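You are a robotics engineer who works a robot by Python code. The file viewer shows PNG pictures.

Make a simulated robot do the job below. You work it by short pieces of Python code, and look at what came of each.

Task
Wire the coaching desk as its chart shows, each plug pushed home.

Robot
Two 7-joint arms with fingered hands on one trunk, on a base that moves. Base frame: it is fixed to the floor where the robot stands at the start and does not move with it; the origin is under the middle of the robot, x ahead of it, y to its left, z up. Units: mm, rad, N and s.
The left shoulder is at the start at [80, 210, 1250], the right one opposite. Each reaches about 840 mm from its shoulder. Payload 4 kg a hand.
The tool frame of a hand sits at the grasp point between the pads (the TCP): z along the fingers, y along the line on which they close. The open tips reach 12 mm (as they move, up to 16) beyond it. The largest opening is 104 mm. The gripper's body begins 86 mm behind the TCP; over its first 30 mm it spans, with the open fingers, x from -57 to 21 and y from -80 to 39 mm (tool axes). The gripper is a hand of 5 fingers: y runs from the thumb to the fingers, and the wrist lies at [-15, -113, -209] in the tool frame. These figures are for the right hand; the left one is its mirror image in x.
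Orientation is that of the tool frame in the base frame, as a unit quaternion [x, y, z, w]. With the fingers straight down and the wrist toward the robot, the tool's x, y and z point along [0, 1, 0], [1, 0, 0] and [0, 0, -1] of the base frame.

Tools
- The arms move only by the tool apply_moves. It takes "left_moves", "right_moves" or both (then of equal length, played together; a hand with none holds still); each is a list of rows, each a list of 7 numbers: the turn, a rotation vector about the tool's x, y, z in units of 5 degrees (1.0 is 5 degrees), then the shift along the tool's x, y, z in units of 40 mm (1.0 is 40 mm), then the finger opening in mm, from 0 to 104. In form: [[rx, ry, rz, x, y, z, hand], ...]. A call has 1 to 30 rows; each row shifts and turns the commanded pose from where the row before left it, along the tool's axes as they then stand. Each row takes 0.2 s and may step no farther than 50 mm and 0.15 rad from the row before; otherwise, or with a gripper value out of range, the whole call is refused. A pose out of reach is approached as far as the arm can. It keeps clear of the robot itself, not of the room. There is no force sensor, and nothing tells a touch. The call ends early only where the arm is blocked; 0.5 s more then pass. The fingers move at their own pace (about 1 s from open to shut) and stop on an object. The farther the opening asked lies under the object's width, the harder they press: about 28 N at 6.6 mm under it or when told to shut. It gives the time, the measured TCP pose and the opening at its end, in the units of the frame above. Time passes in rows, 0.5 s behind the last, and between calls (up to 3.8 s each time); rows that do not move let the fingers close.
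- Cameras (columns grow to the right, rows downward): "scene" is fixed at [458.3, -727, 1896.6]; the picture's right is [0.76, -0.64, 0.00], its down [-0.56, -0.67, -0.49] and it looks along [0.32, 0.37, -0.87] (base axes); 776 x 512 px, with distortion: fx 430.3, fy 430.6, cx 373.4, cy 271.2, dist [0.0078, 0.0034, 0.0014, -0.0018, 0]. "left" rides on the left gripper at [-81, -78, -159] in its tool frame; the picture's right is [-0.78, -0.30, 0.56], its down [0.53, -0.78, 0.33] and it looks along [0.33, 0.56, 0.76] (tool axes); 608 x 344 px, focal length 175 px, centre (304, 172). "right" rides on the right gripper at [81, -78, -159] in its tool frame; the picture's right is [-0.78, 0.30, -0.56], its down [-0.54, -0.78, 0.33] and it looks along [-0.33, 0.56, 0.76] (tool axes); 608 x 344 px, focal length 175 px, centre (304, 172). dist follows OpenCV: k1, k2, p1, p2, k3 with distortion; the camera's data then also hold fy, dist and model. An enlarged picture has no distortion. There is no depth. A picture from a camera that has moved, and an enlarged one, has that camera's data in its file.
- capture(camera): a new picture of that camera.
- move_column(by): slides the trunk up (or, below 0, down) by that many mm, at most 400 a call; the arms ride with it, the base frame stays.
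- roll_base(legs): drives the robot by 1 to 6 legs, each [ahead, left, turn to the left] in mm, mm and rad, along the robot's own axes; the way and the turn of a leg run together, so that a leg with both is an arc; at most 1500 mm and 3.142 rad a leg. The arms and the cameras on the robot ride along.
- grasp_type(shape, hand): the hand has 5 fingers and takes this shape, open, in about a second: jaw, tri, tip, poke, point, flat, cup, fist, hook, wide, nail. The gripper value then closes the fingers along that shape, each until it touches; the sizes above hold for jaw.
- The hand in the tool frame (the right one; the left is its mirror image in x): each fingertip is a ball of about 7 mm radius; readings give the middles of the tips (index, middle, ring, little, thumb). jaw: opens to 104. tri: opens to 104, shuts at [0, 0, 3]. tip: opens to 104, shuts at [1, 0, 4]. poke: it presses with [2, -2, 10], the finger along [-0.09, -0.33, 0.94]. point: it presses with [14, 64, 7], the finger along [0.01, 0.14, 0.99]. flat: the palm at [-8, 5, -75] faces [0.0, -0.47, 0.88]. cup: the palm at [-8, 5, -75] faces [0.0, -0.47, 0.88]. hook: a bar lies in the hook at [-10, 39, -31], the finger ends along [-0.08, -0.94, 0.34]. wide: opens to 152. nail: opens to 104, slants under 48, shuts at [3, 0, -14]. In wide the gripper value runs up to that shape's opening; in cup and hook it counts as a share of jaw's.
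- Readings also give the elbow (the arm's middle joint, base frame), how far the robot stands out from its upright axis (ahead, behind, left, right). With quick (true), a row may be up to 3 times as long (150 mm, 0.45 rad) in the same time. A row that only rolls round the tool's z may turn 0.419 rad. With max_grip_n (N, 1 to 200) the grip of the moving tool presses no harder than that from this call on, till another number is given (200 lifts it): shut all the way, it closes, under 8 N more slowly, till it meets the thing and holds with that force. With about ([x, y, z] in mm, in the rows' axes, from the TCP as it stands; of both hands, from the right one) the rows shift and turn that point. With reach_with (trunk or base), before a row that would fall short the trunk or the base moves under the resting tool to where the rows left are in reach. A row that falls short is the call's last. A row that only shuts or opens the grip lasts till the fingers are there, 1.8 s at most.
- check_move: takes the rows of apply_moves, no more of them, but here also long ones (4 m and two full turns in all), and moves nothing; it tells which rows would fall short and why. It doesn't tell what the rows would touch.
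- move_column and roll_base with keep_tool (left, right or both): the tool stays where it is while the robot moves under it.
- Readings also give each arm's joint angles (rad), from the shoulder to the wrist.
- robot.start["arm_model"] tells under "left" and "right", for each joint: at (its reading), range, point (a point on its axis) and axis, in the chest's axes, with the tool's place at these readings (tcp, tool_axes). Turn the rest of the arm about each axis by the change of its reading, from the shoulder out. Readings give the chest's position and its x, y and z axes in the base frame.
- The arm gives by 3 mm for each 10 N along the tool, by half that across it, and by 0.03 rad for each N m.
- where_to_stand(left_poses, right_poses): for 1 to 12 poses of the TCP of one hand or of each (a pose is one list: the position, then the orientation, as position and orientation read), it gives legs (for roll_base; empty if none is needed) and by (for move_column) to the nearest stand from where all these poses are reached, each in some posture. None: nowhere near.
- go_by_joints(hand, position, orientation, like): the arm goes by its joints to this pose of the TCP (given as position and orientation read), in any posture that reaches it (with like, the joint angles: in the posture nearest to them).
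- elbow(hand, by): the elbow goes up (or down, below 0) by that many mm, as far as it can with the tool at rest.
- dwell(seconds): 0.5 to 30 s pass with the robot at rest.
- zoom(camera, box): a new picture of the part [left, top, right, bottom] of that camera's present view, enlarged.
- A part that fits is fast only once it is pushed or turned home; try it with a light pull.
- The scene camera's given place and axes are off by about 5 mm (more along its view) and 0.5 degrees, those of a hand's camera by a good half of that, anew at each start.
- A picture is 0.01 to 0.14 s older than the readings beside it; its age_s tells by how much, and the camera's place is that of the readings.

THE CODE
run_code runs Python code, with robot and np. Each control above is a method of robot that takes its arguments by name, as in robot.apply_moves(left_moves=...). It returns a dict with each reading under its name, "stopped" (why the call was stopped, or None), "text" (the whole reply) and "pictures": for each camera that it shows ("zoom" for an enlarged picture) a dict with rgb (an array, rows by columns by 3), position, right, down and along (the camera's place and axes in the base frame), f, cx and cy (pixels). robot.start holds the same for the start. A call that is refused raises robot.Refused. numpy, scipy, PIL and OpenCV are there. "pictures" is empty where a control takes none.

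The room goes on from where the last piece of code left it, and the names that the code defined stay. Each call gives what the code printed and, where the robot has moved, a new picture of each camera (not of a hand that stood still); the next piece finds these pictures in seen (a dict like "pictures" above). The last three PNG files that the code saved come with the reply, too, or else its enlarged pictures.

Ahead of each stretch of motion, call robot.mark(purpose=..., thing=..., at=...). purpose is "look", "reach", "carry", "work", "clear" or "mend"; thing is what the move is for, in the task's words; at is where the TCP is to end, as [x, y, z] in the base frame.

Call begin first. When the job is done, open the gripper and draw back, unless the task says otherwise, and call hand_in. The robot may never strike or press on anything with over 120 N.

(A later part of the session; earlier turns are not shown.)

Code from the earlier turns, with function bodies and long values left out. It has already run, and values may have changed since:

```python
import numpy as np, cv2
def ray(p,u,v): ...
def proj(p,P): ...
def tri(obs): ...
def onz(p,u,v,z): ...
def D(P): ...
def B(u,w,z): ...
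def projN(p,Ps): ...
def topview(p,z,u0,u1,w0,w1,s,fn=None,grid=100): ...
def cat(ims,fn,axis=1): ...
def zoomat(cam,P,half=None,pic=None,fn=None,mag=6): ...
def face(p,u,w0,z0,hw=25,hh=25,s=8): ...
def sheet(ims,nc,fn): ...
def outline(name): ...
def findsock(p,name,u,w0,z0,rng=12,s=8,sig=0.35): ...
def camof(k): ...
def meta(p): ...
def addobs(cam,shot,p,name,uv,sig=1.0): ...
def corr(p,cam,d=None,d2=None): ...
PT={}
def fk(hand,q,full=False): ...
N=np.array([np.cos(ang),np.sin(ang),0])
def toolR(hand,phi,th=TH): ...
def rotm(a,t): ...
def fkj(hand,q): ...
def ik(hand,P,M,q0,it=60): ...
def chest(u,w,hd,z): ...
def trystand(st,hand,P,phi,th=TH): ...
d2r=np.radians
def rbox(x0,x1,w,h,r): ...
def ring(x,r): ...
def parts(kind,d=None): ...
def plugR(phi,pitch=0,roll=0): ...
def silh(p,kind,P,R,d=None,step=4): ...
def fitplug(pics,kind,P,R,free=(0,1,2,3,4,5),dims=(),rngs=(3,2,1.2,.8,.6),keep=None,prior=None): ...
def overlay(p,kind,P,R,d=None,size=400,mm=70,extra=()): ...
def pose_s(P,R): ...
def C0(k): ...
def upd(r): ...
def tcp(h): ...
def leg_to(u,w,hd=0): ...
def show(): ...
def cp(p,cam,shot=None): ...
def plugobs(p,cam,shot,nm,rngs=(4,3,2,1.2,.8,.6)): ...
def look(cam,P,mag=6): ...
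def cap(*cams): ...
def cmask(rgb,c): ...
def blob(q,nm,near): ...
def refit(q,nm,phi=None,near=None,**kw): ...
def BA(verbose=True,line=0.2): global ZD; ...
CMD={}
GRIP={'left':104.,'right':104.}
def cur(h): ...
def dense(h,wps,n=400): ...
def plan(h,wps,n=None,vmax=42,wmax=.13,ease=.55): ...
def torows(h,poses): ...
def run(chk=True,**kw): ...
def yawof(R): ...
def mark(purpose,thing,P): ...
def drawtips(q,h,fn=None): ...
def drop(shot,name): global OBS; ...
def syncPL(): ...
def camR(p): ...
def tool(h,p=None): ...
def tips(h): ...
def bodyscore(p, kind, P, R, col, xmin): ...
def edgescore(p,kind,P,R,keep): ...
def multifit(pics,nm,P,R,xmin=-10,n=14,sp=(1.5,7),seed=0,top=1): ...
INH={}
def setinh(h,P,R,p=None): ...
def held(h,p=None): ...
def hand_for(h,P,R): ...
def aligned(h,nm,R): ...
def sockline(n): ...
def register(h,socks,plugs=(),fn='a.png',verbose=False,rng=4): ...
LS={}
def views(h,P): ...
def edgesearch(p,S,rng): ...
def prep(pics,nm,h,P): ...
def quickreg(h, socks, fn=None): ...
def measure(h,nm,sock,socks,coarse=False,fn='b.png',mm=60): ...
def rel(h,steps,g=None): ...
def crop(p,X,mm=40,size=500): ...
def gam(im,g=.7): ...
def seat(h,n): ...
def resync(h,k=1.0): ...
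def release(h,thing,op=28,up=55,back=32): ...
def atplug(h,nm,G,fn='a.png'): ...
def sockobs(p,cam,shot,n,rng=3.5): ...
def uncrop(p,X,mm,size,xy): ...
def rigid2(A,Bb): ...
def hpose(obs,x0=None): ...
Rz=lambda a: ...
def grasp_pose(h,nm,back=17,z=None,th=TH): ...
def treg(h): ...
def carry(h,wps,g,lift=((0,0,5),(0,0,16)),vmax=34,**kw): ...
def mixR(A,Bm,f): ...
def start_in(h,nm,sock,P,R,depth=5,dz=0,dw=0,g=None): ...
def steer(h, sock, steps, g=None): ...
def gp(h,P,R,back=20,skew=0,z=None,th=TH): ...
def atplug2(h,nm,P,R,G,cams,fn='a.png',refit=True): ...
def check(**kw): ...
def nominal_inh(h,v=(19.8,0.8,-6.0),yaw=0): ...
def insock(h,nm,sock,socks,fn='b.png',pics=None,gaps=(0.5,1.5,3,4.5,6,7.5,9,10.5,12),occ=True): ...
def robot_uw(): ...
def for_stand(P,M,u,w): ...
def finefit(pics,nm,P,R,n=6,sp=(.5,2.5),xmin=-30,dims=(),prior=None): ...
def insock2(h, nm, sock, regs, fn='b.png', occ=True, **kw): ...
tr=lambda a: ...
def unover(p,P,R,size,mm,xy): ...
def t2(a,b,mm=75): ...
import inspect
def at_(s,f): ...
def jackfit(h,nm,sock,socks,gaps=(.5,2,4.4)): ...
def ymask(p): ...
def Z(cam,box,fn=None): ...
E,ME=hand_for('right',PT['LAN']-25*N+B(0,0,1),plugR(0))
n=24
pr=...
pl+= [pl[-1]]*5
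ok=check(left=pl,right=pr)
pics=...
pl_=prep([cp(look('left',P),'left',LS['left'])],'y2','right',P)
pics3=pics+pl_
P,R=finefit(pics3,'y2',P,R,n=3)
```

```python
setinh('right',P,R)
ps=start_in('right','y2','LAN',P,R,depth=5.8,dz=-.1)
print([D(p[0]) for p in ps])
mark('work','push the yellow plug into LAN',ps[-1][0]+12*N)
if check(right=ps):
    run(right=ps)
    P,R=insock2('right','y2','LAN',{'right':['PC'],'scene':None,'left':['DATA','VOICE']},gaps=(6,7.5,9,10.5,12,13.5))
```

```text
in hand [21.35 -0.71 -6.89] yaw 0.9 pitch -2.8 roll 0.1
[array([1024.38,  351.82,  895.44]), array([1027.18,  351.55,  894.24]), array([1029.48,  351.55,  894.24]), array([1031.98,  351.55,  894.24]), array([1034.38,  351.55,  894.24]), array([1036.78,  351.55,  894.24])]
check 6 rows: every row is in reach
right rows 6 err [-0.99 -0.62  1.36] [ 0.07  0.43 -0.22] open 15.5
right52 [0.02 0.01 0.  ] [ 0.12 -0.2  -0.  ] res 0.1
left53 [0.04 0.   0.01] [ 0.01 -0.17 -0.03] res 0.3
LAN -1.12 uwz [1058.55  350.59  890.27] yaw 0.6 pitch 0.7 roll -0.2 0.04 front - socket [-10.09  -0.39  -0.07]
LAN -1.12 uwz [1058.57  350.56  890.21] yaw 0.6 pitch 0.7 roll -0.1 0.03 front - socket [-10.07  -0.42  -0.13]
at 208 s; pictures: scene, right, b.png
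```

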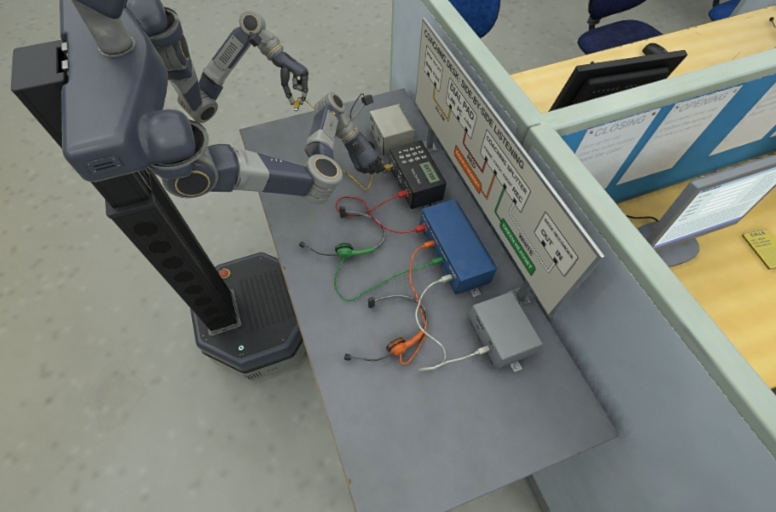

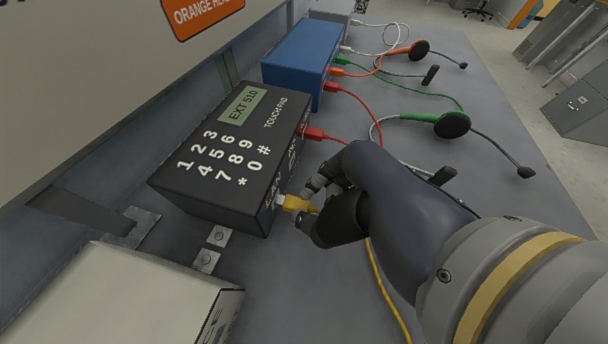

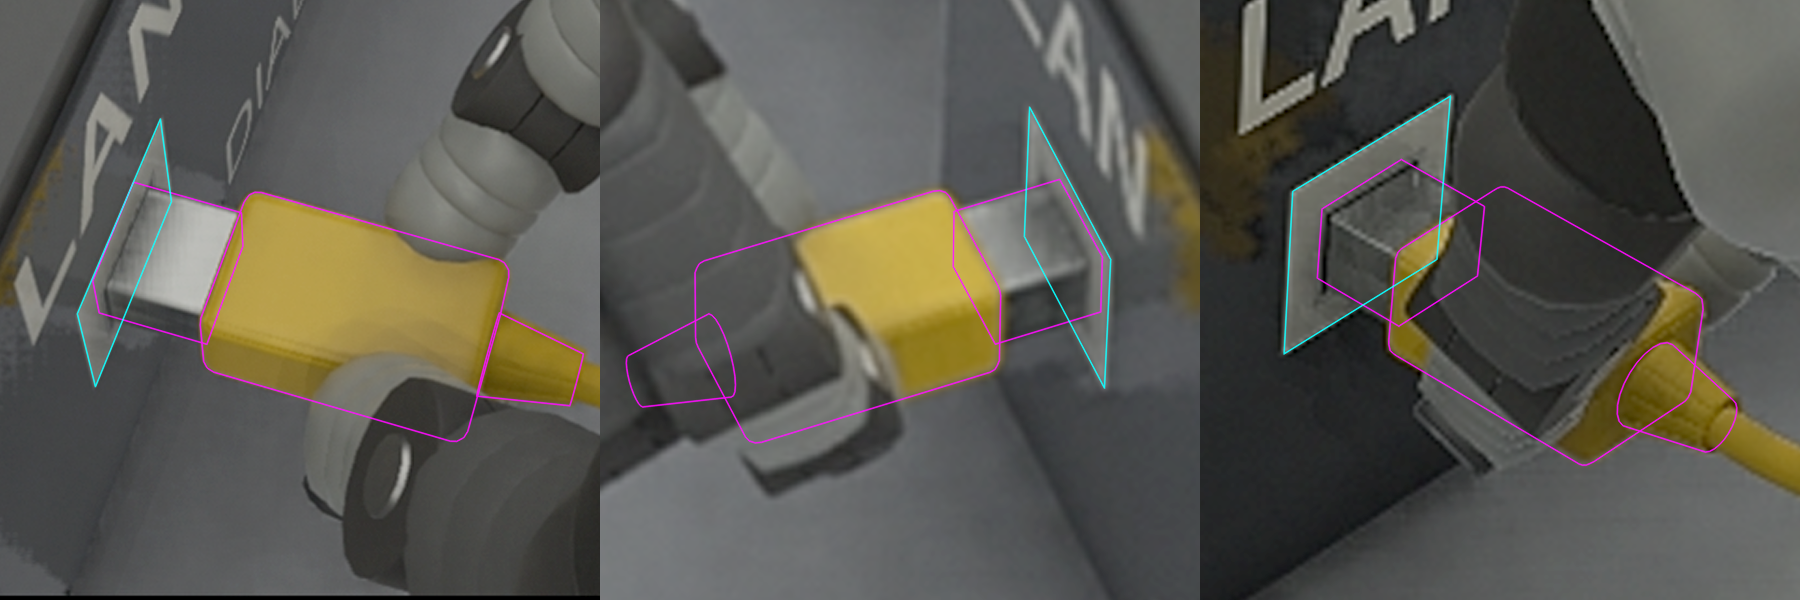

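```python
ps=steer('right','LAN',[(2.3,.7,.2,-1.5),(5,1.4,.3,-3.5),(7.6,1.9,.3,-5),(10.2,2.3,.3,-6),(12.7,2.5,.3,-6.5)])
REG={'right':['PC'],'scene':None,'left':['DATA','VOICE']}
if check(right=ps):
    run(right=ps)
    P,R=insock2('right','y2','LAN',REG,gaps=(.5,2,3.2,4.5,6,7.5,9));print('tips',[D(x) for x in tips('right')])
```

```text
check 5 rows: every row is in reach
right rows 5 err [-4.19 -1.25  1.06] [-0.11  0.45 -0.15] open 15.6
right54 [-0.01 -0.09 -0.  ] [-0.84  0.11 -0.04] res 0.4
left55 [0.14 0.01 0.01] [ 0.05 -0.53 -0.12] res 0.3
LAN -1.29 uwz [1065.51  351.47  890.26] yaw -2.1 pitch -0.3 roll -1.1 0.04 front - socket [-3.14  0.49 -0.08]
LAN -1.29 uwz [1065.5   351.42  890.29] yaw -2.6 pitch -0.1 roll -1.2 0.02 front - socket [-3.14  0.44 -0.05]
tips [array([1045.55,  341.33,  894.27]), array([1045.88,  364.69,  895.75])]
at 209 s; pictures: scene, right, b.png
```

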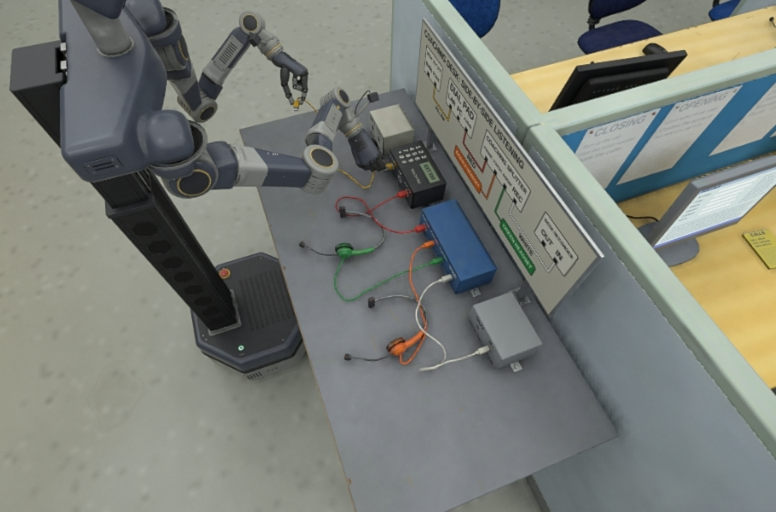

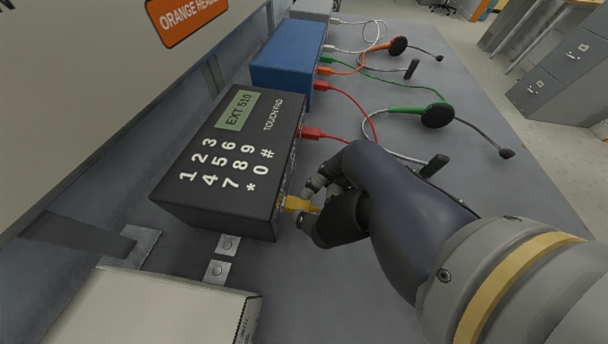

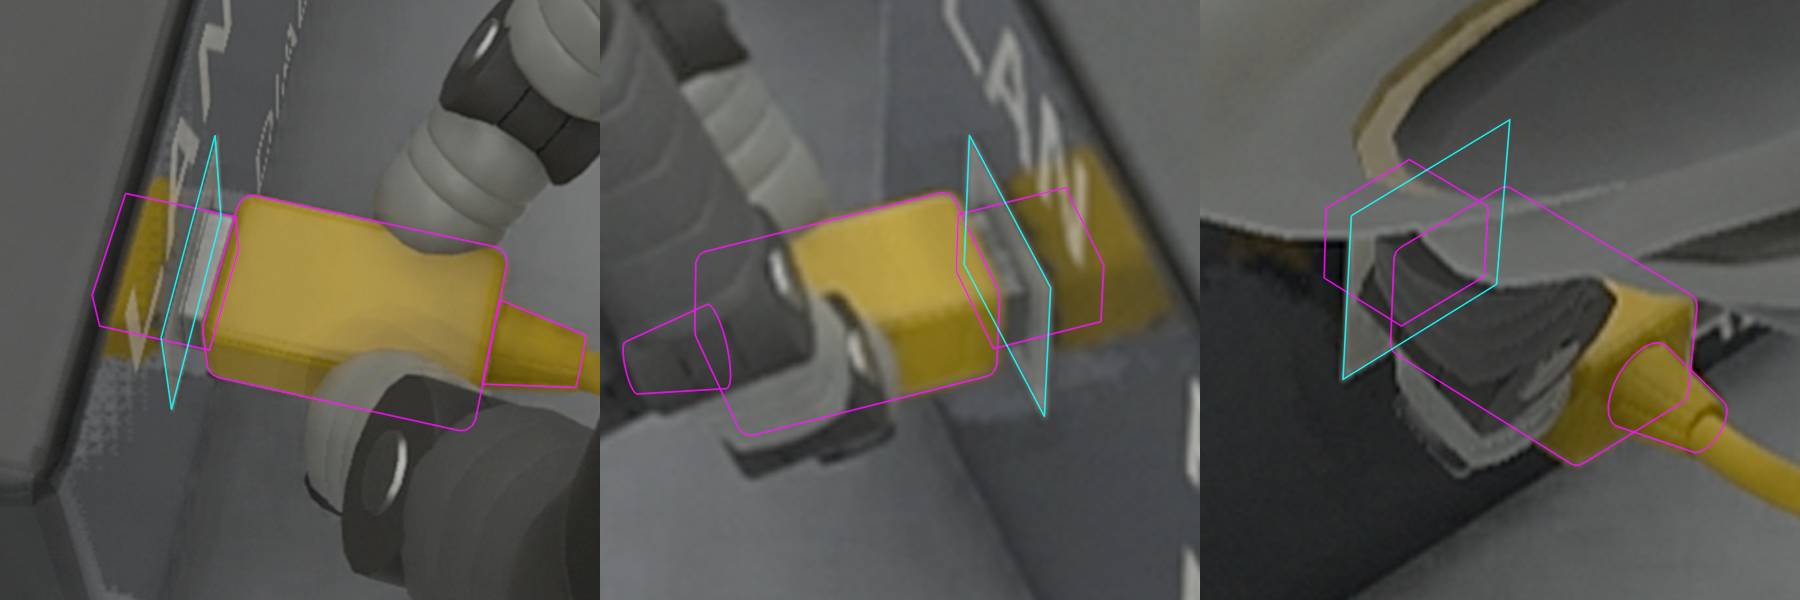

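```python
ps=steer('right','LAN',[(1.5,-.3,0,0),(3,-.5,-.1,0),(4.3,-.5,-.2,0),(5.5,-.5,-.2,0)])
REG={'right':['PC'],'scene':None}
if check(right=ps):
    run(right=ps)
    P,R=insock2('right','y2','LAN',REG,gaps=(.5,1.3,2,3.2,4.5));print('tips',[D(x) for x in tips('right')])
```

```text
check 4 rows: every row is in reach
right rows 4 err [-6.66 -0.6   1.26] [-0.09  0.56 -0.27] open 15.6
right56 [ 0.1  -0.04  0.  ] [-0.31 -1.11 -0.05] res 0.5
LAN -1.03 uwz [1067.67  351.04  890.52] yaw -1.9 pitch 0.2 roll -2.7 0.01 front - socket [-0.98  0.06  0.18]
LAN -1.01 uwz [1067.92  351.1   890.55] yaw -1.4 pitch 0.1 roll -2.7 0.02 front - socket [-0.73  0.11  0.21]
tips [array([1049.73,  340.98,  893.09]), array([1048.93,  364.5 ,  893.04])]
at 210 s; pictures: scene, b.png
```

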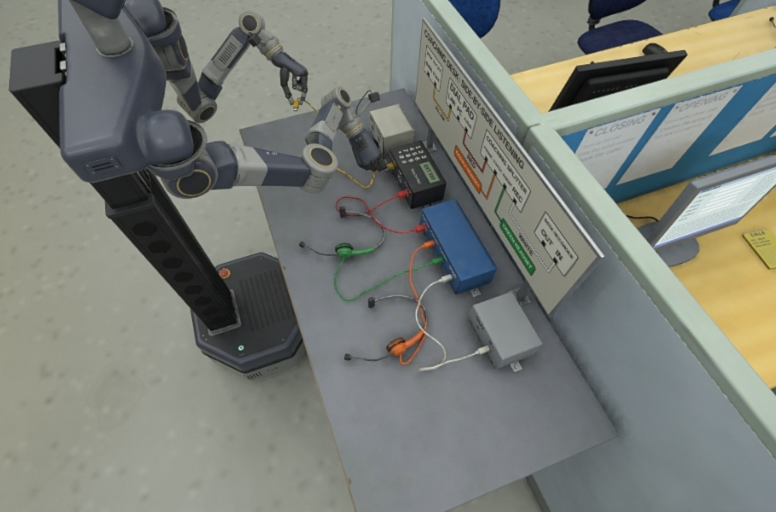

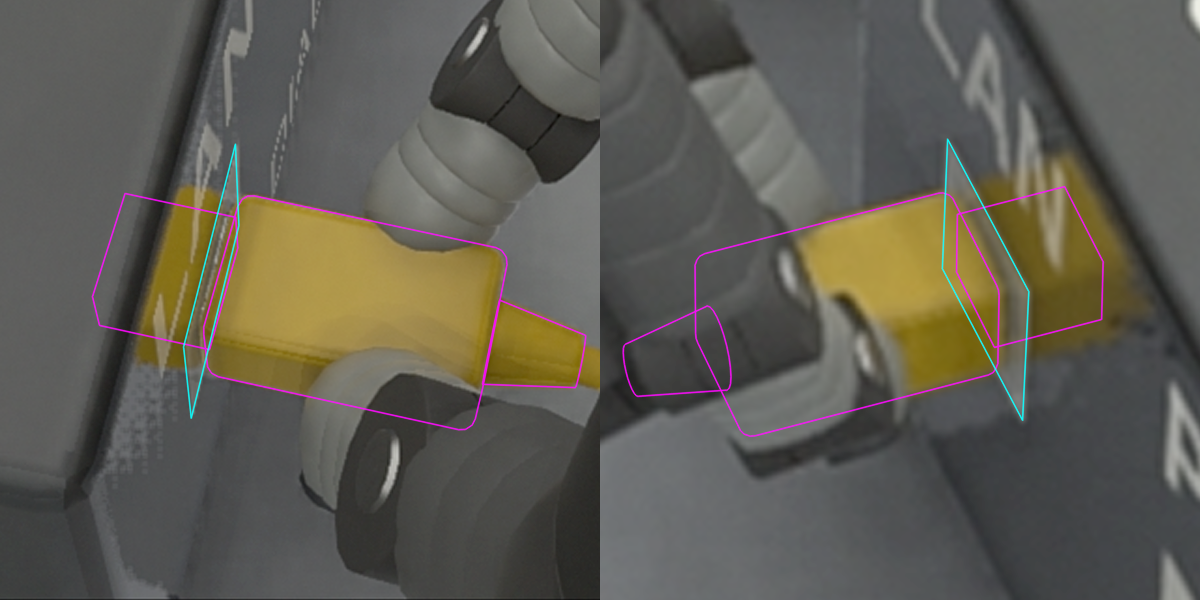

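```python
ps=steer('right','LAN',[(1,-.2,-.1,0),(2.2,-.3,-.2,0)])
if check(right=ps):
    run(right=ps)
    P,R=insock2('right','y2','LAN',REG,gaps=(.2,.6,1.3,2));print('tips',[D(x) for x in tips('right')])
```

```text
check 2 rows: every row is in reach
right rows 2 err [-6.1  -1.42  1.76] [-0.16  0.55 -0.41] open 15.5
right57 [-0.01  0.03  0.  ] [0.22 0.08 0.01] res 0.1
LAN -0.9 uwz [1068.31  351.22  890.2 ] yaw 0.0 pitch 1.3 roll -0.6 0.03 front - socket [-0.34  0.24 -0.14]
LAN -0.9 uwz [1068.3   351.22  890.2 ] yaw 0.0 pitch 1.3 roll -0.6 0.03 front - socket [-0.34  0.23 -0.14]
tips [array([1053.25,  340.69,  895.32]), array([1050.81,  363.51,  893.94])]
at 211 s; pictures: scene, b.png
```

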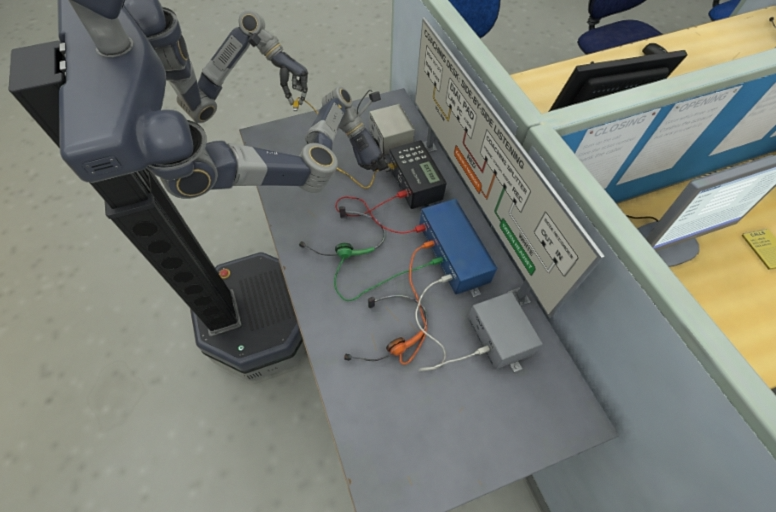

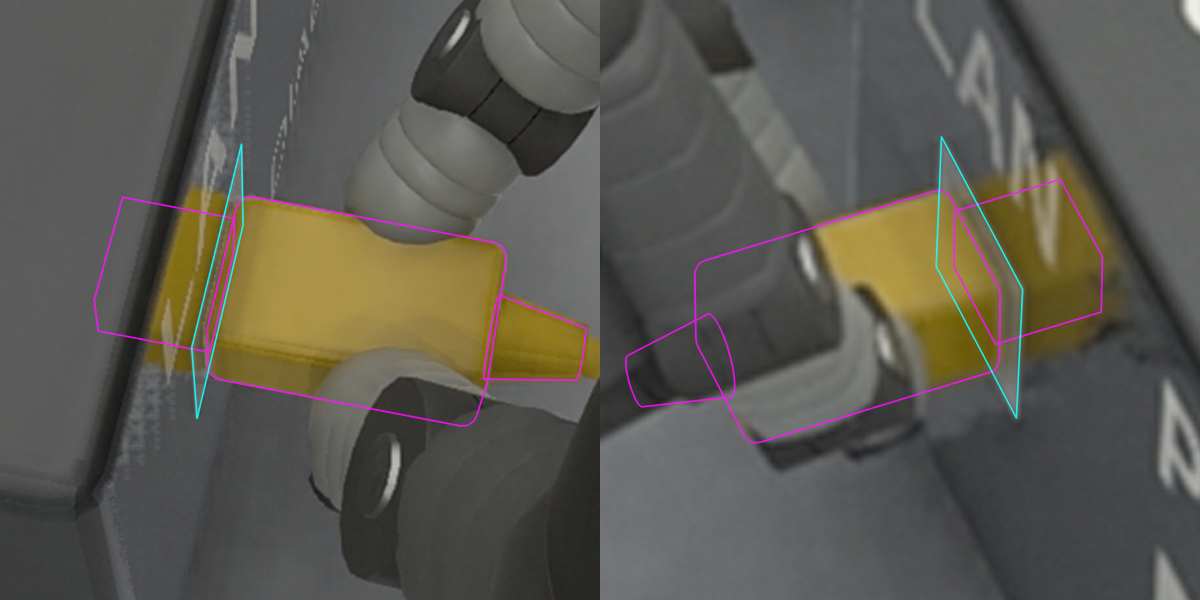

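```python
ps=steer('right','LAN',[(-3,-.6,.1,1.5),(-6,-1.2,.2,3.3),(-8.5,-1.6,.3,5),(-10.3,-1.8,.3,5.8)])
mark('work','light pull on the yellow plug in LAN',ps[-1][0])
if check(right=ps):
    run(right=ps)
    P,R=insock2('right','y2','LAN',REG,gaps=(.2,.6,1.3,2,3));print('tips',[D(x) for x in tips('right')])
```

```text
check 4 rows: every row is in reach
right rows 4 err [0.43 0.16 1.06] [-0.14 -0.15 -0.12] open 15.2
right58 [ 0.02 -0.08 -0.  ] [-0.74 -0.13 -0.02] res 0.4
LAN -1.07 uwz [1068.14  350.96  890.38] yaw 0.4 pitch 0.5 roll -2.8 0.03 front - socket [-0.51 -0.02  0.04]
LAN -1.04 uwz [1068.13  350.98  890.4 ] yaw 0.4 pitch 0.4 roll -3.0 0.02 front - socket [-0.52 -0.01  0.06]
tips [array([1050.19,  338.94,  894.65]), array([1047.73,  363.13,  894.53])]
at 212 s; pictures: scene, right, b.png
```

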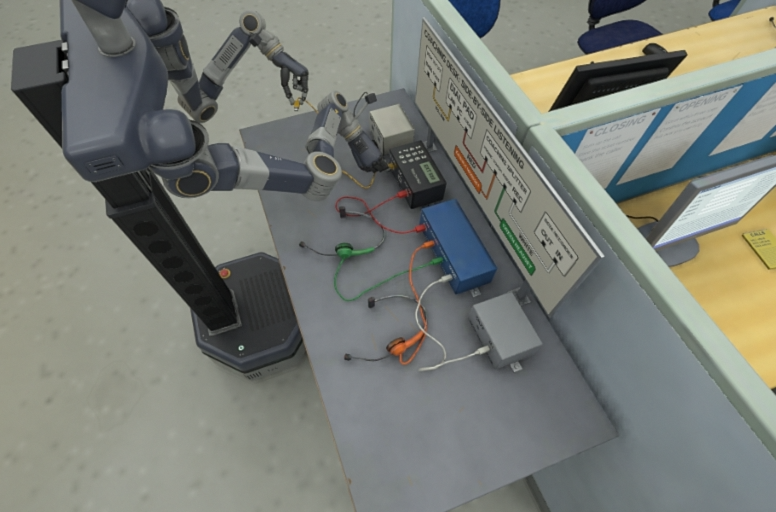

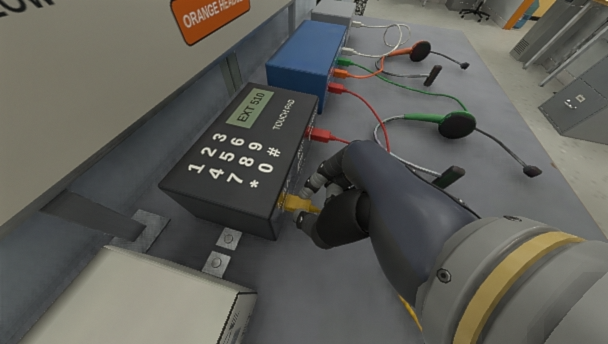

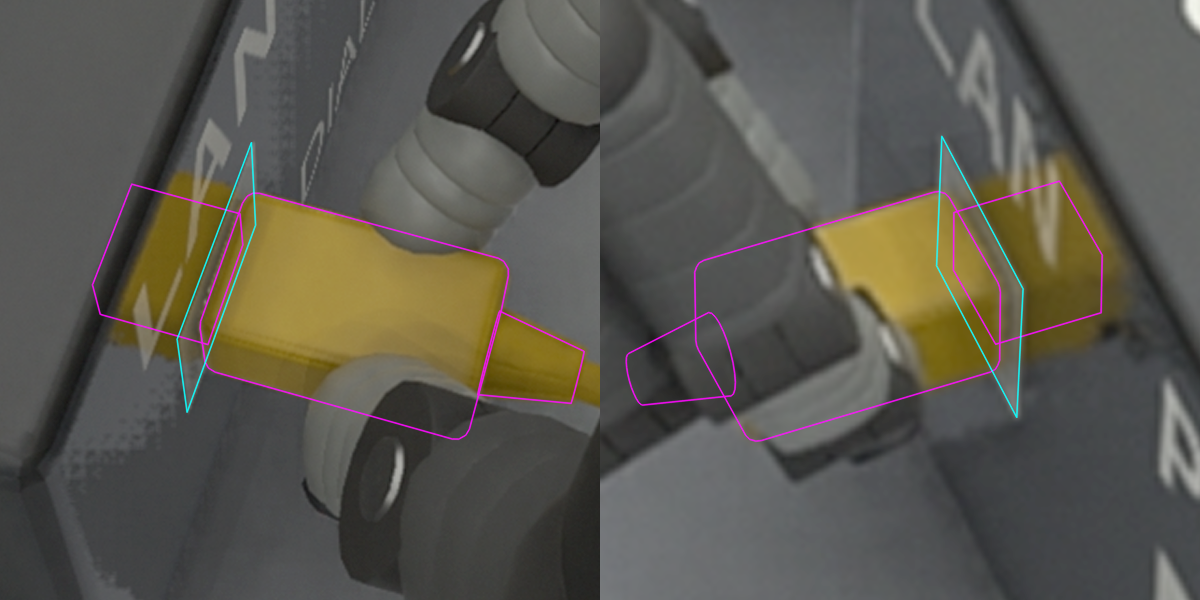

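```python
cap('left','scene');quickreg('left',['DATA','VOICE'])
Ph,Rh=held('left');pics=prep(views('left',Ph),'y1','left',Ph)
P,R=multifit(pics,'y1',Ph,Rh,n=6,sp=(1,4));P,R=finefit(pics,'y1',P,R,n=4);setinh('left',P,R)
sheet([gam(overlay(p,'rj',P,R,size=600,mm=70)) for p in pics],2,'b.png')
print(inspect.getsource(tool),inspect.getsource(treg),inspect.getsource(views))
```

```text
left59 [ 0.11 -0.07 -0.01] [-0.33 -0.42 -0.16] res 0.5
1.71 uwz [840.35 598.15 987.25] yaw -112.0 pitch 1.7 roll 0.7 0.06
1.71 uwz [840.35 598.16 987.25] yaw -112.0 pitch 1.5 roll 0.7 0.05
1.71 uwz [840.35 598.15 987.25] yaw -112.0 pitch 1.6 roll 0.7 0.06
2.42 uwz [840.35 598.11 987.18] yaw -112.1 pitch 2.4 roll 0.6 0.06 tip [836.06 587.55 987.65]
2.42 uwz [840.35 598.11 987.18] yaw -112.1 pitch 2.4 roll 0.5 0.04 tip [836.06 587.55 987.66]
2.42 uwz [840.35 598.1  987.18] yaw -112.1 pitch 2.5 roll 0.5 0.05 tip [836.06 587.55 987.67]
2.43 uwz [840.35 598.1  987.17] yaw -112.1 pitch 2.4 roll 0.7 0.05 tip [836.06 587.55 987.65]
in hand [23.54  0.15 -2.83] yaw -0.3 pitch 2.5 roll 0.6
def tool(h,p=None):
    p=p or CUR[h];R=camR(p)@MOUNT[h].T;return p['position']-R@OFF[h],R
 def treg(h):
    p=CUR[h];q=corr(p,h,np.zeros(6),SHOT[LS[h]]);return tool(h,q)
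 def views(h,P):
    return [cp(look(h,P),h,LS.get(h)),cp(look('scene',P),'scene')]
at 212 s; pictures: b.png
```

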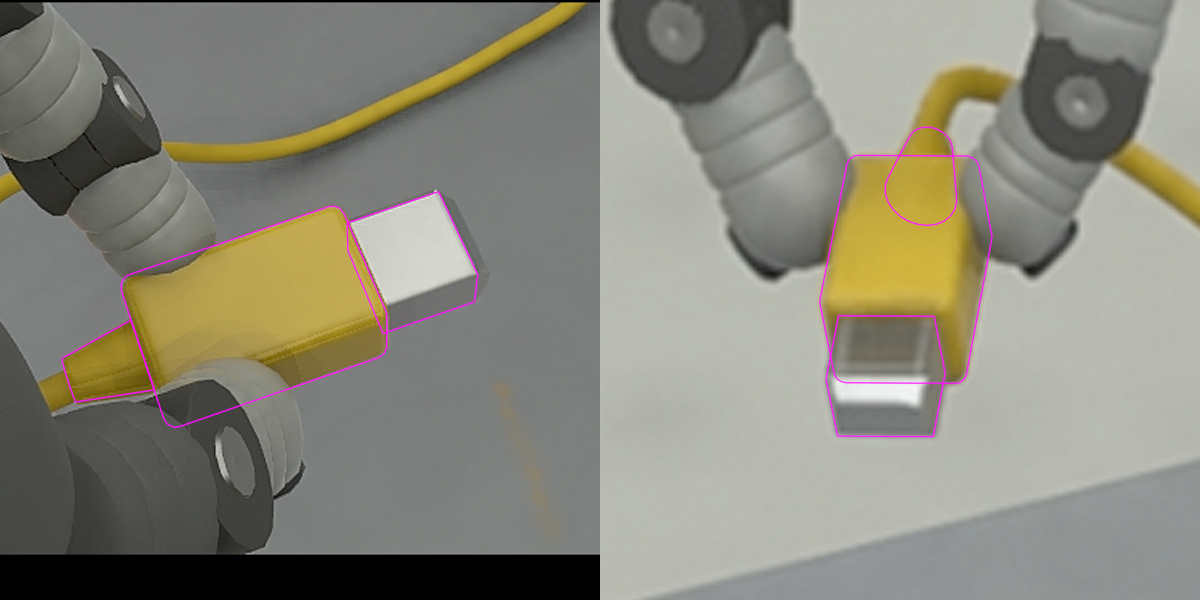

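```python
P0,M=CMD['right']
pr=[(P0+B(-1.5,0,0),M,6),(P0+B(0,0,0),M,18),(P0+B(0,0,0),M,28),(P0+B(-1,0,2),M,32),(P0+B(-5,0,13),M,32),(P0+B(-15,-1,33),M,32)]
CM=CMD['right'];G0=GRIP['right'];CMD['right']=pr[-1][:2];GRIP['right']=32.
ER=B(865,110,980)
pr+=plan('right',[(B(995,325,975),toolR('right',d2r(12)),32),(B(925,215,1000),toolR('right',d2r(58)),32),(ER,toolR('right',d2r(105)),32)],n=17)
CMD['right']=CM;GRIP['right']=G0
resync('left',1.0)
E,ME=hand_for('left',PT['VOICE']-24*N+B(0,0,.5),plugR(0));print(D(E))
pl=[(CMD['left'][0],CMD['left'][1],6.)]*8+plan('left',[(B(858,590,1035),toolR('left',d2r(-60)),6),(B(925,500,1005),toolR('left',d2r(-12)),6),(E+B(-20,0,16),ME,6),(E,ME,6)],n=22)
pr+=[pr[-1]]*(len(pl)-len(pr))
def skel(h,p):
    s=1 if h=='right' else -1
    return [p[0]+p[1]@np.array(v,float) for v in [(0,0,0),(0,20,-60),(-15*s,-20,-110),(-15*s,-70,-160),(-15*s,-113,-209),(81*s,-78,-159)]]
for a,b in zip(pl,pr):
    d=min(np.linalg.norm(x-y) for x in skel('left',a) for y in skel('right',b))
    print(D(a[0]).round(),D(b[0]).round(),round(d))
ok=check(left=pl,right=pr)
```

```text
left resync [-0.98 -2.18 -1.53] [ 0.1  -0.02  0.16]
[1021.46  473.88  894.66]
[849. 620. 990.] [1045.  351.  894.] 179
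[849. 620. 990.] [1047.  351.  894.] 179
[849. 620. 990.] [1047.  351.  894.] 179
[849. 620. 990.] [1046.  351.  896.] 179
[849. 620. 990.] [1042.  351.  907.] 180
[849. 620. 990.] [1032.  350.  927.] 184
[849. 620. 990.] [1025.  346.  938.] 194
[849. 620. 990.] [1009.  337.  960.] 222
[849. 620. 994.] [992. 322. 976.] 259
[ 849.  619. 1001.] [979. 306. 983.] 283
[ 850.  617. 1010.] [967. 289. 989.] 307
[ 851.  614. 1017.] [956. 271. 994.] 325
[ 852.  610. 1024.] [946. 253. 997.] 331
[ 853.  606. 1029.] [936. 235. 999.] 337
[ 854.  601. 1032.] [ 926.  217. 1000.] 345
[ 856.  595. 1034.] [ 916.  201. 1000.] 354
[ 858.  590. 1035.] [907. 184. 999.] 363
[ 861.  582. 1034.] [897. 168. 996.] 372
[ 867.  571. 1033.] [888. 151. 993.] 380
[ 874.  558. 1030.] [879. 135. 989.] 386
[ 883.  544. 1026.] [871. 122. 985.] 389
[ 894.  530. 1021.] [867. 113. 981.] 385
[ 906.  516. 1015.] [865. 110. 980.] 376
[ 919.  504. 1008.] [865. 110. 980.] 345
[938. 492. 992.] [865. 110. 980.] 319
[959. 483. 964.] [865. 110. 980.] 305
[980. 476. 935.] [865. 110. 980.] 292
[1001.  474.  911.] [865. 110. 980.] 277
[1016.  474.  899.] [865. 110. 980.] 274
[1021.  474.  895.] [865. 110. 980.] 273
check 30 rows: every row is in reach
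at 212 s; pictures: scene
```

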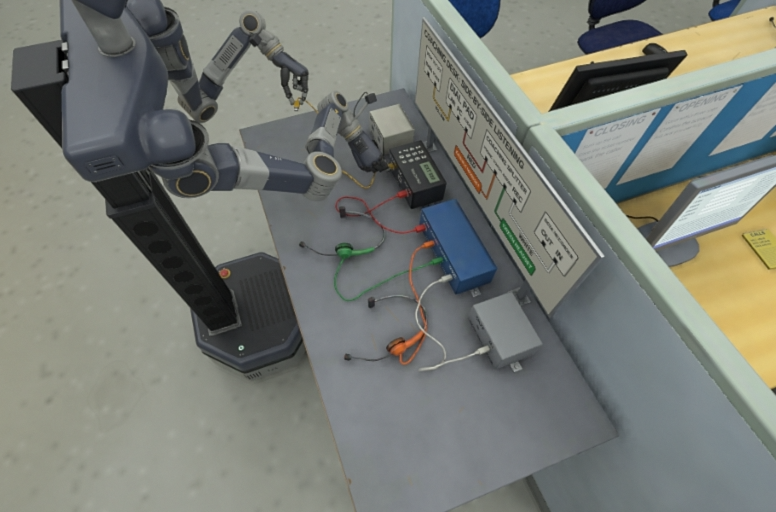

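```python
pr1=pr[:6]+[(P0+B(-27,-6,52),M,32),(P0+B(-33,-10,60),M,32)]
mark('clear','yellow plug in LAN',pr1[-1][0])
assert check(right=pr1)
run(right=pr1)
P,R=insock2('right','y2','LAN',{'right':['PC'],'scene':None},gaps=(.3,.7,1.3,2,3),occ=False,fn='a.png')
gap=(PT['LAN']-P)@N
if gap<1.0:
    pr2=plan('right',[(B(985,305,985),toolR('right',d2r(18)),32),(B(925,210,1000),toolR('right',d2r(60)),32),(ER,toolR('right',d2r(105)),32)],n=17)
    pl2=pl[8:];pr2+=[pr2[-1]]*(len(pl2)-len(pr2))
    print([round(min(np.linalg.norm(x-y) for x in skel('left',a) for y in skel('right',b))) for a,b in zip(pl2,pr2)])
    mark('carry','yellow plug to the outlet VOICE',E)
    if check(left=pl2,right=pr2):
        run(left=pl2,right=pr2)
        cap('left','right','scene');quickreg('left',['VOICE','DATA']);quickreg('right',['PC','VOICE'])
        Ph,Rh=held('left')
        pics=prep([cp(look(c,Ph),c,LS.get(c) if c!='scene' else None) for c in('left','right','scene')],'y1','left',Ph)
        sheet([gam(overlay(p,'rj',Ph,Rh,size=600,mm=80,extra=[sockline('VOICE'),[PT['VOICE']]])) for p in pics],3,'b.png')
```

```text
check 8 rows: every row is in reach
right rows 8 err [ 1.27  0.85 -0.44] [-0.21 -0.13  0.12] open 34.4
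right60 [-0.01 -0.   -0.  ] [-0.03  0.05 -0.01] res 0.0
LAN -2.74 uwz [1068.08  351.1   890.25] yaw 0.3 pitch 0.4 roll -0.6 0.04 front - socket [-0.57  0.12 -0.09]
LAN -2.74 uwz [1068.08  351.1   890.25] yaw 0.3 pitch 0.4 roll -0.6 0.04 front - socket [-0.56  0.12 -0.09]
[209, 232, 255, 271, 290, 307, 308, 312, 318, 323, 328, 333, 339, 348, 356, 340, 319, 305, 292, 277, 274, 273]
check 22 rows: right hand would fall short: row 13 (row 13: the arm would meet the robot's body; short by 13.0 mm and 0.087 rad; another posture of the arm reaches the last pose; with reach_with the robot looks for a place from which the rows are in reach)
left fingertips at the last pose, as now bent (base frame): [[1130.0, 103.0, 894.0], [1090.0, 103.0, 945.0], [1073.0, 108.0, 942.0], [1060.0, 110.0, 941.0], [1122.0, 80.0, 895.0]]
right fingertips at the last pose, as now bent (base frame): [[873.0, -194.0, 976.0], [844.0, -225.0, 1016.0], [839.0, -243.0, 1015.0], [837.0, -256.0, 1015.0], [827.0, -191.0, 977.0]]
at 214 s; pictures: scene, right, a.png
```

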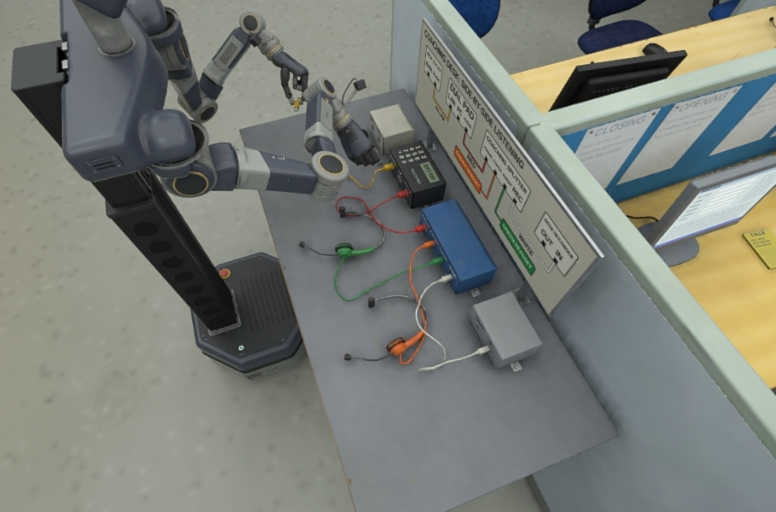

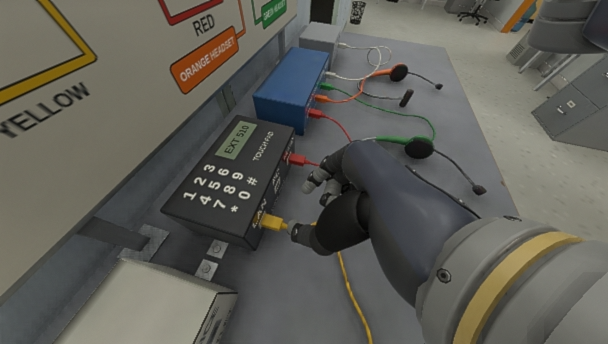

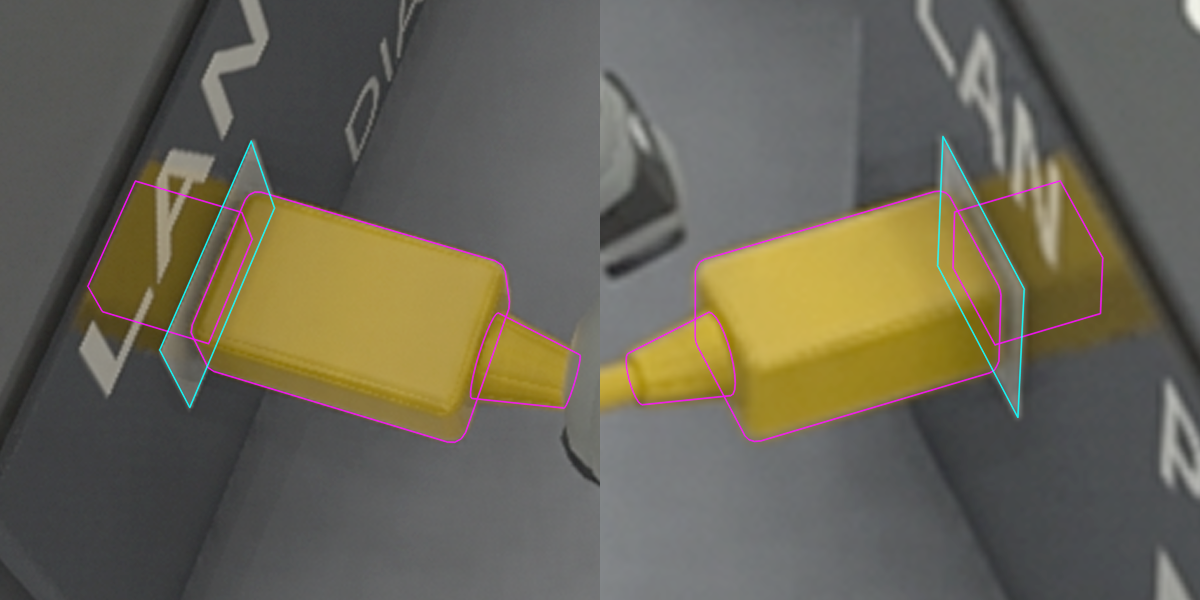

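```python
for ER,ph,mid in [(B(905,70,985),100,B(955,200,1000)),(B(920,30,985),100,B(965,180,1000)),(B(940,60,990),90,B(975,200,1000)),(B(900,0,985),105,B(960,160,1000))]:
    pr2=plan('right',[(B(995,305,985),toolR('right',d2r(16)),32),(mid,toolR('right',d2r(52)),32),(ER,toolR('right',d2r(ph)),32)],n=17)
    pl2=pl[8:];pr2+=[pr2[-1]]*(len(pl2)-len(pr2))
    print(D(ER),min([round(min(np.linalg.norm(x-y) for x in skel('left',a) for y in skel('right',b))) for a,b in zip(pl2,pr2)]))
    ok=check(left=pl2,right=pr2)
    if ok: break
```

```text
[905.  70. 985.] 209
check 22 rows: right hand would fall short: row 13 (row 13: the arm would meet the robot's body; short by 12.0 mm and 0.07 rad; another posture of the arm reaches the last pose; with reach_with the robot looks for a place from which the rows are in reach)
left fingertips at the last pose, as now bent (base frame): [[1130.0, 103.0, 894.0], [1090.0, 103.0, 945.0], [1073.0, 108.0, 942.0], [1060.0, 110.0, 941.0], [1122.0, 80.0, 895.0]]
right fingertips at the last pose, as now bent (base frame): [[897.0, -248.0, 981.0], [865.0, -276.0, 1021.0], [858.0, -293.0, 1020.0], [855.0, -305.0, 1020.0], [851.0, -240.0, 982.0]]
[920.  30. 985.] 209
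check 22 rows: every row is in reach
at 214 s; pictures: scene
```

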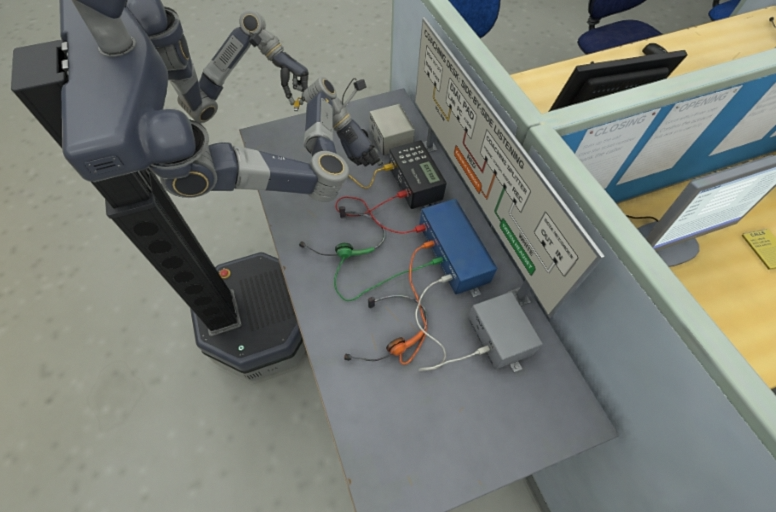

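```python
pl2=pl[5:];pr2=pr2[:17];pr2+=[pr2[-1]]*(len(pl2)-len(pr2))
mark('carry','yellow plug to the outlet VOICE',E)
if check(left=pl2,right=pr2):
    run(left=pl2,right=pr2)
    cap('left','right','scene');quickreg('left',['VOICE','DATA']);quickreg('right',['PC','VOICE'])
    Ph,Rh=held('left')
    pics=prep([cp(look(c,Ph),c,LS.get(c) if c!='scene' else None) for c in('left','right','scene')],'y1','left',Ph)
    sheet([gam(overlay(p,'rj',Ph,Rh,size=600,mm=80,extra=[sockline('VOICE'),[PT['VOICE']]])) for p in pics],3,'b.png')
```

```text
check 25 rows: every row is in reach
left rows 25 err [-1.2   2.13  1.04] [-0.14 -0.1  -0.4 ] open 14.9
right rows 25 err [ 0.93  0.44 -1.6 ] [ 0.52  0.14 -0.23] open 34.4
left61 [ 0.04  0.01 -0.03] [ 0.13 -0.59  0.15] res 0.7
right62 [ 0.01 -0.09 -0.03] [-0.39 -0.03 -0.13] res 0.5
at 221 s; pictures: scene, right, left, b.png
```

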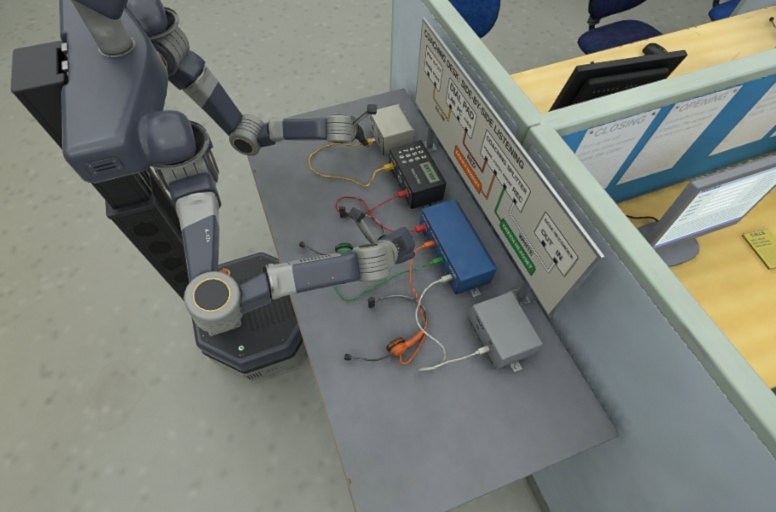

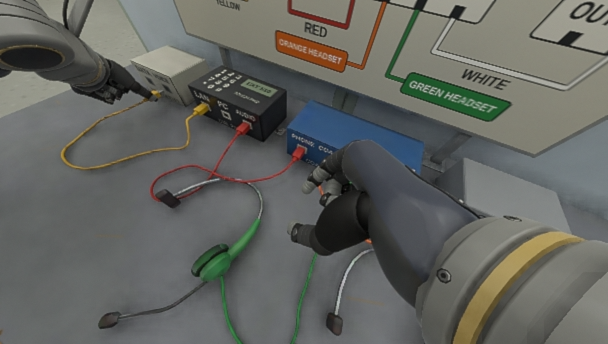

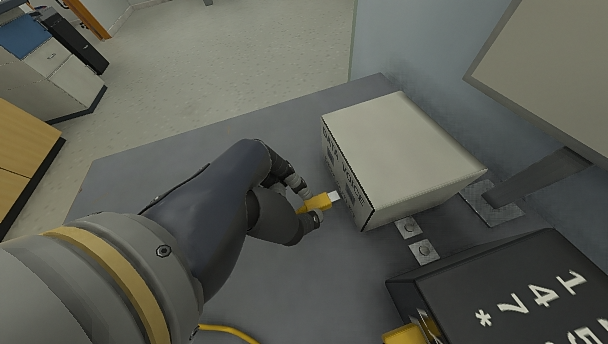

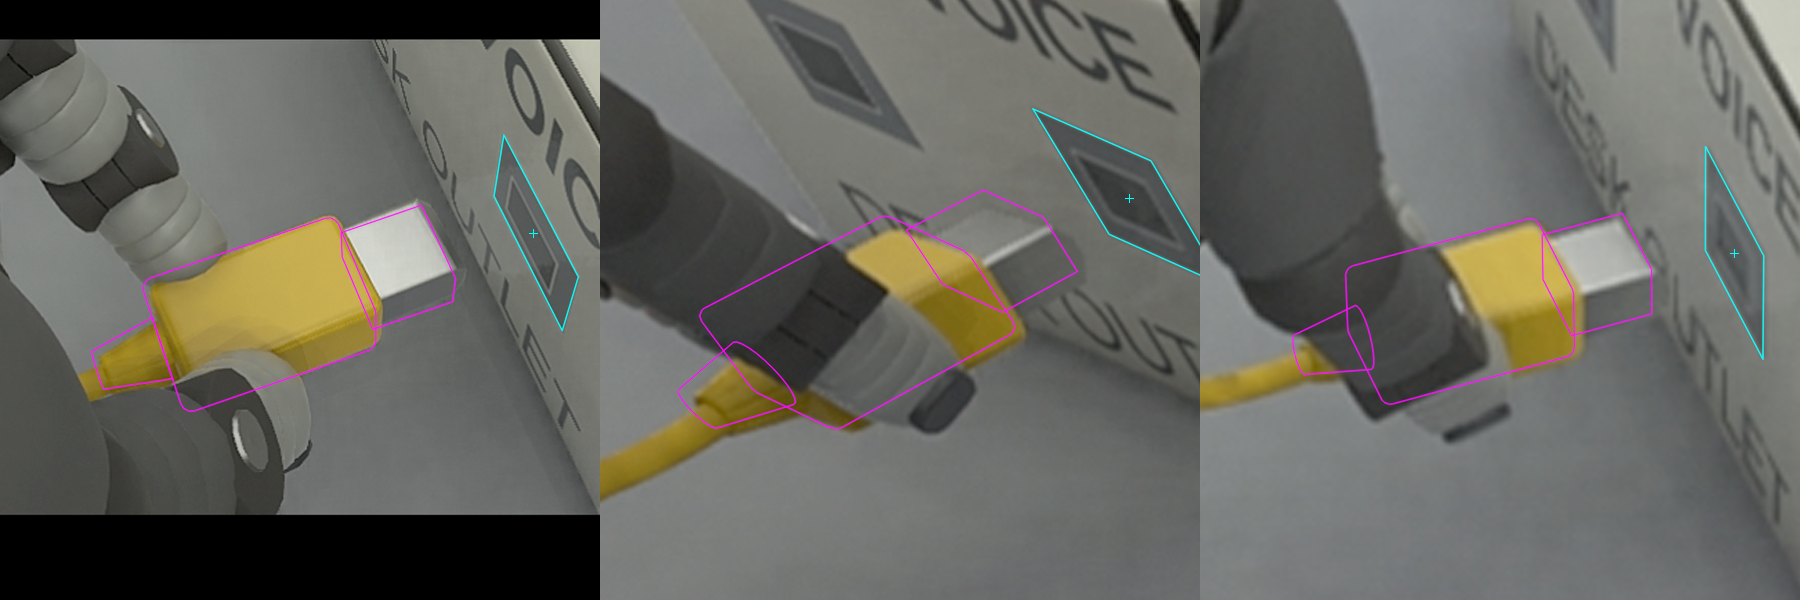

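```python
P,R=multifit(pics,'y1',Ph+B(.5,0,-1),Rh,n=6,sp=(1,3));P,R=finefit(pics,'y1',P,R,n=4);setinh('left',P,R)
print('front - socket',D(P-PT['VOICE']))
sheet([gam(overlay(p,'rj',P,R,size=600,mm=70,extra=[sockline('VOICE'),[PT['VOICE']]])) for p in pics],3,'b.png')
```

```text
1.9 uwz [1044.45  476.8   889.33] yaw 3.6 pitch -4.2 roll -3.3 0.08
1.91 uwz [1044.45  476.8   889.33] yaw 3.6 pitch -4.2 roll -3.3 0.09
1.91 uwz [1044.45  476.8   889.33] yaw 3.6 pitch -4.2 roll -3.4 0.09
2.74 uwz [1044.45  476.8   889.32] yaw 3.6 pitch -3.9 roll -3.4 0.09 tip [1055.8   477.51  888.55]
2.74 uwz [1044.45  476.8   889.33] yaw 3.6 pitch -3.9 roll -3.4 0.09 tip [1055.8   477.51  888.56]
2.74 uwz [1044.45  476.8   889.32] yaw 3.6 pitch -3.9 roll -3.3 0.09 tip [1055.8   477.52  888.55]
2.74 uwz [1044.45  476.8   889.33] yaw 3.6 pitch -3.9 roll -3.4 0.09 tip [1055.8   477.51  888.56]
in hand [24.07  1.61 -5.35] yaw 3.7 pitch -1.4 roll -2.8
front - socket [-24.4    2.69  -0.99]
at 221 s; pictures: b.png
```

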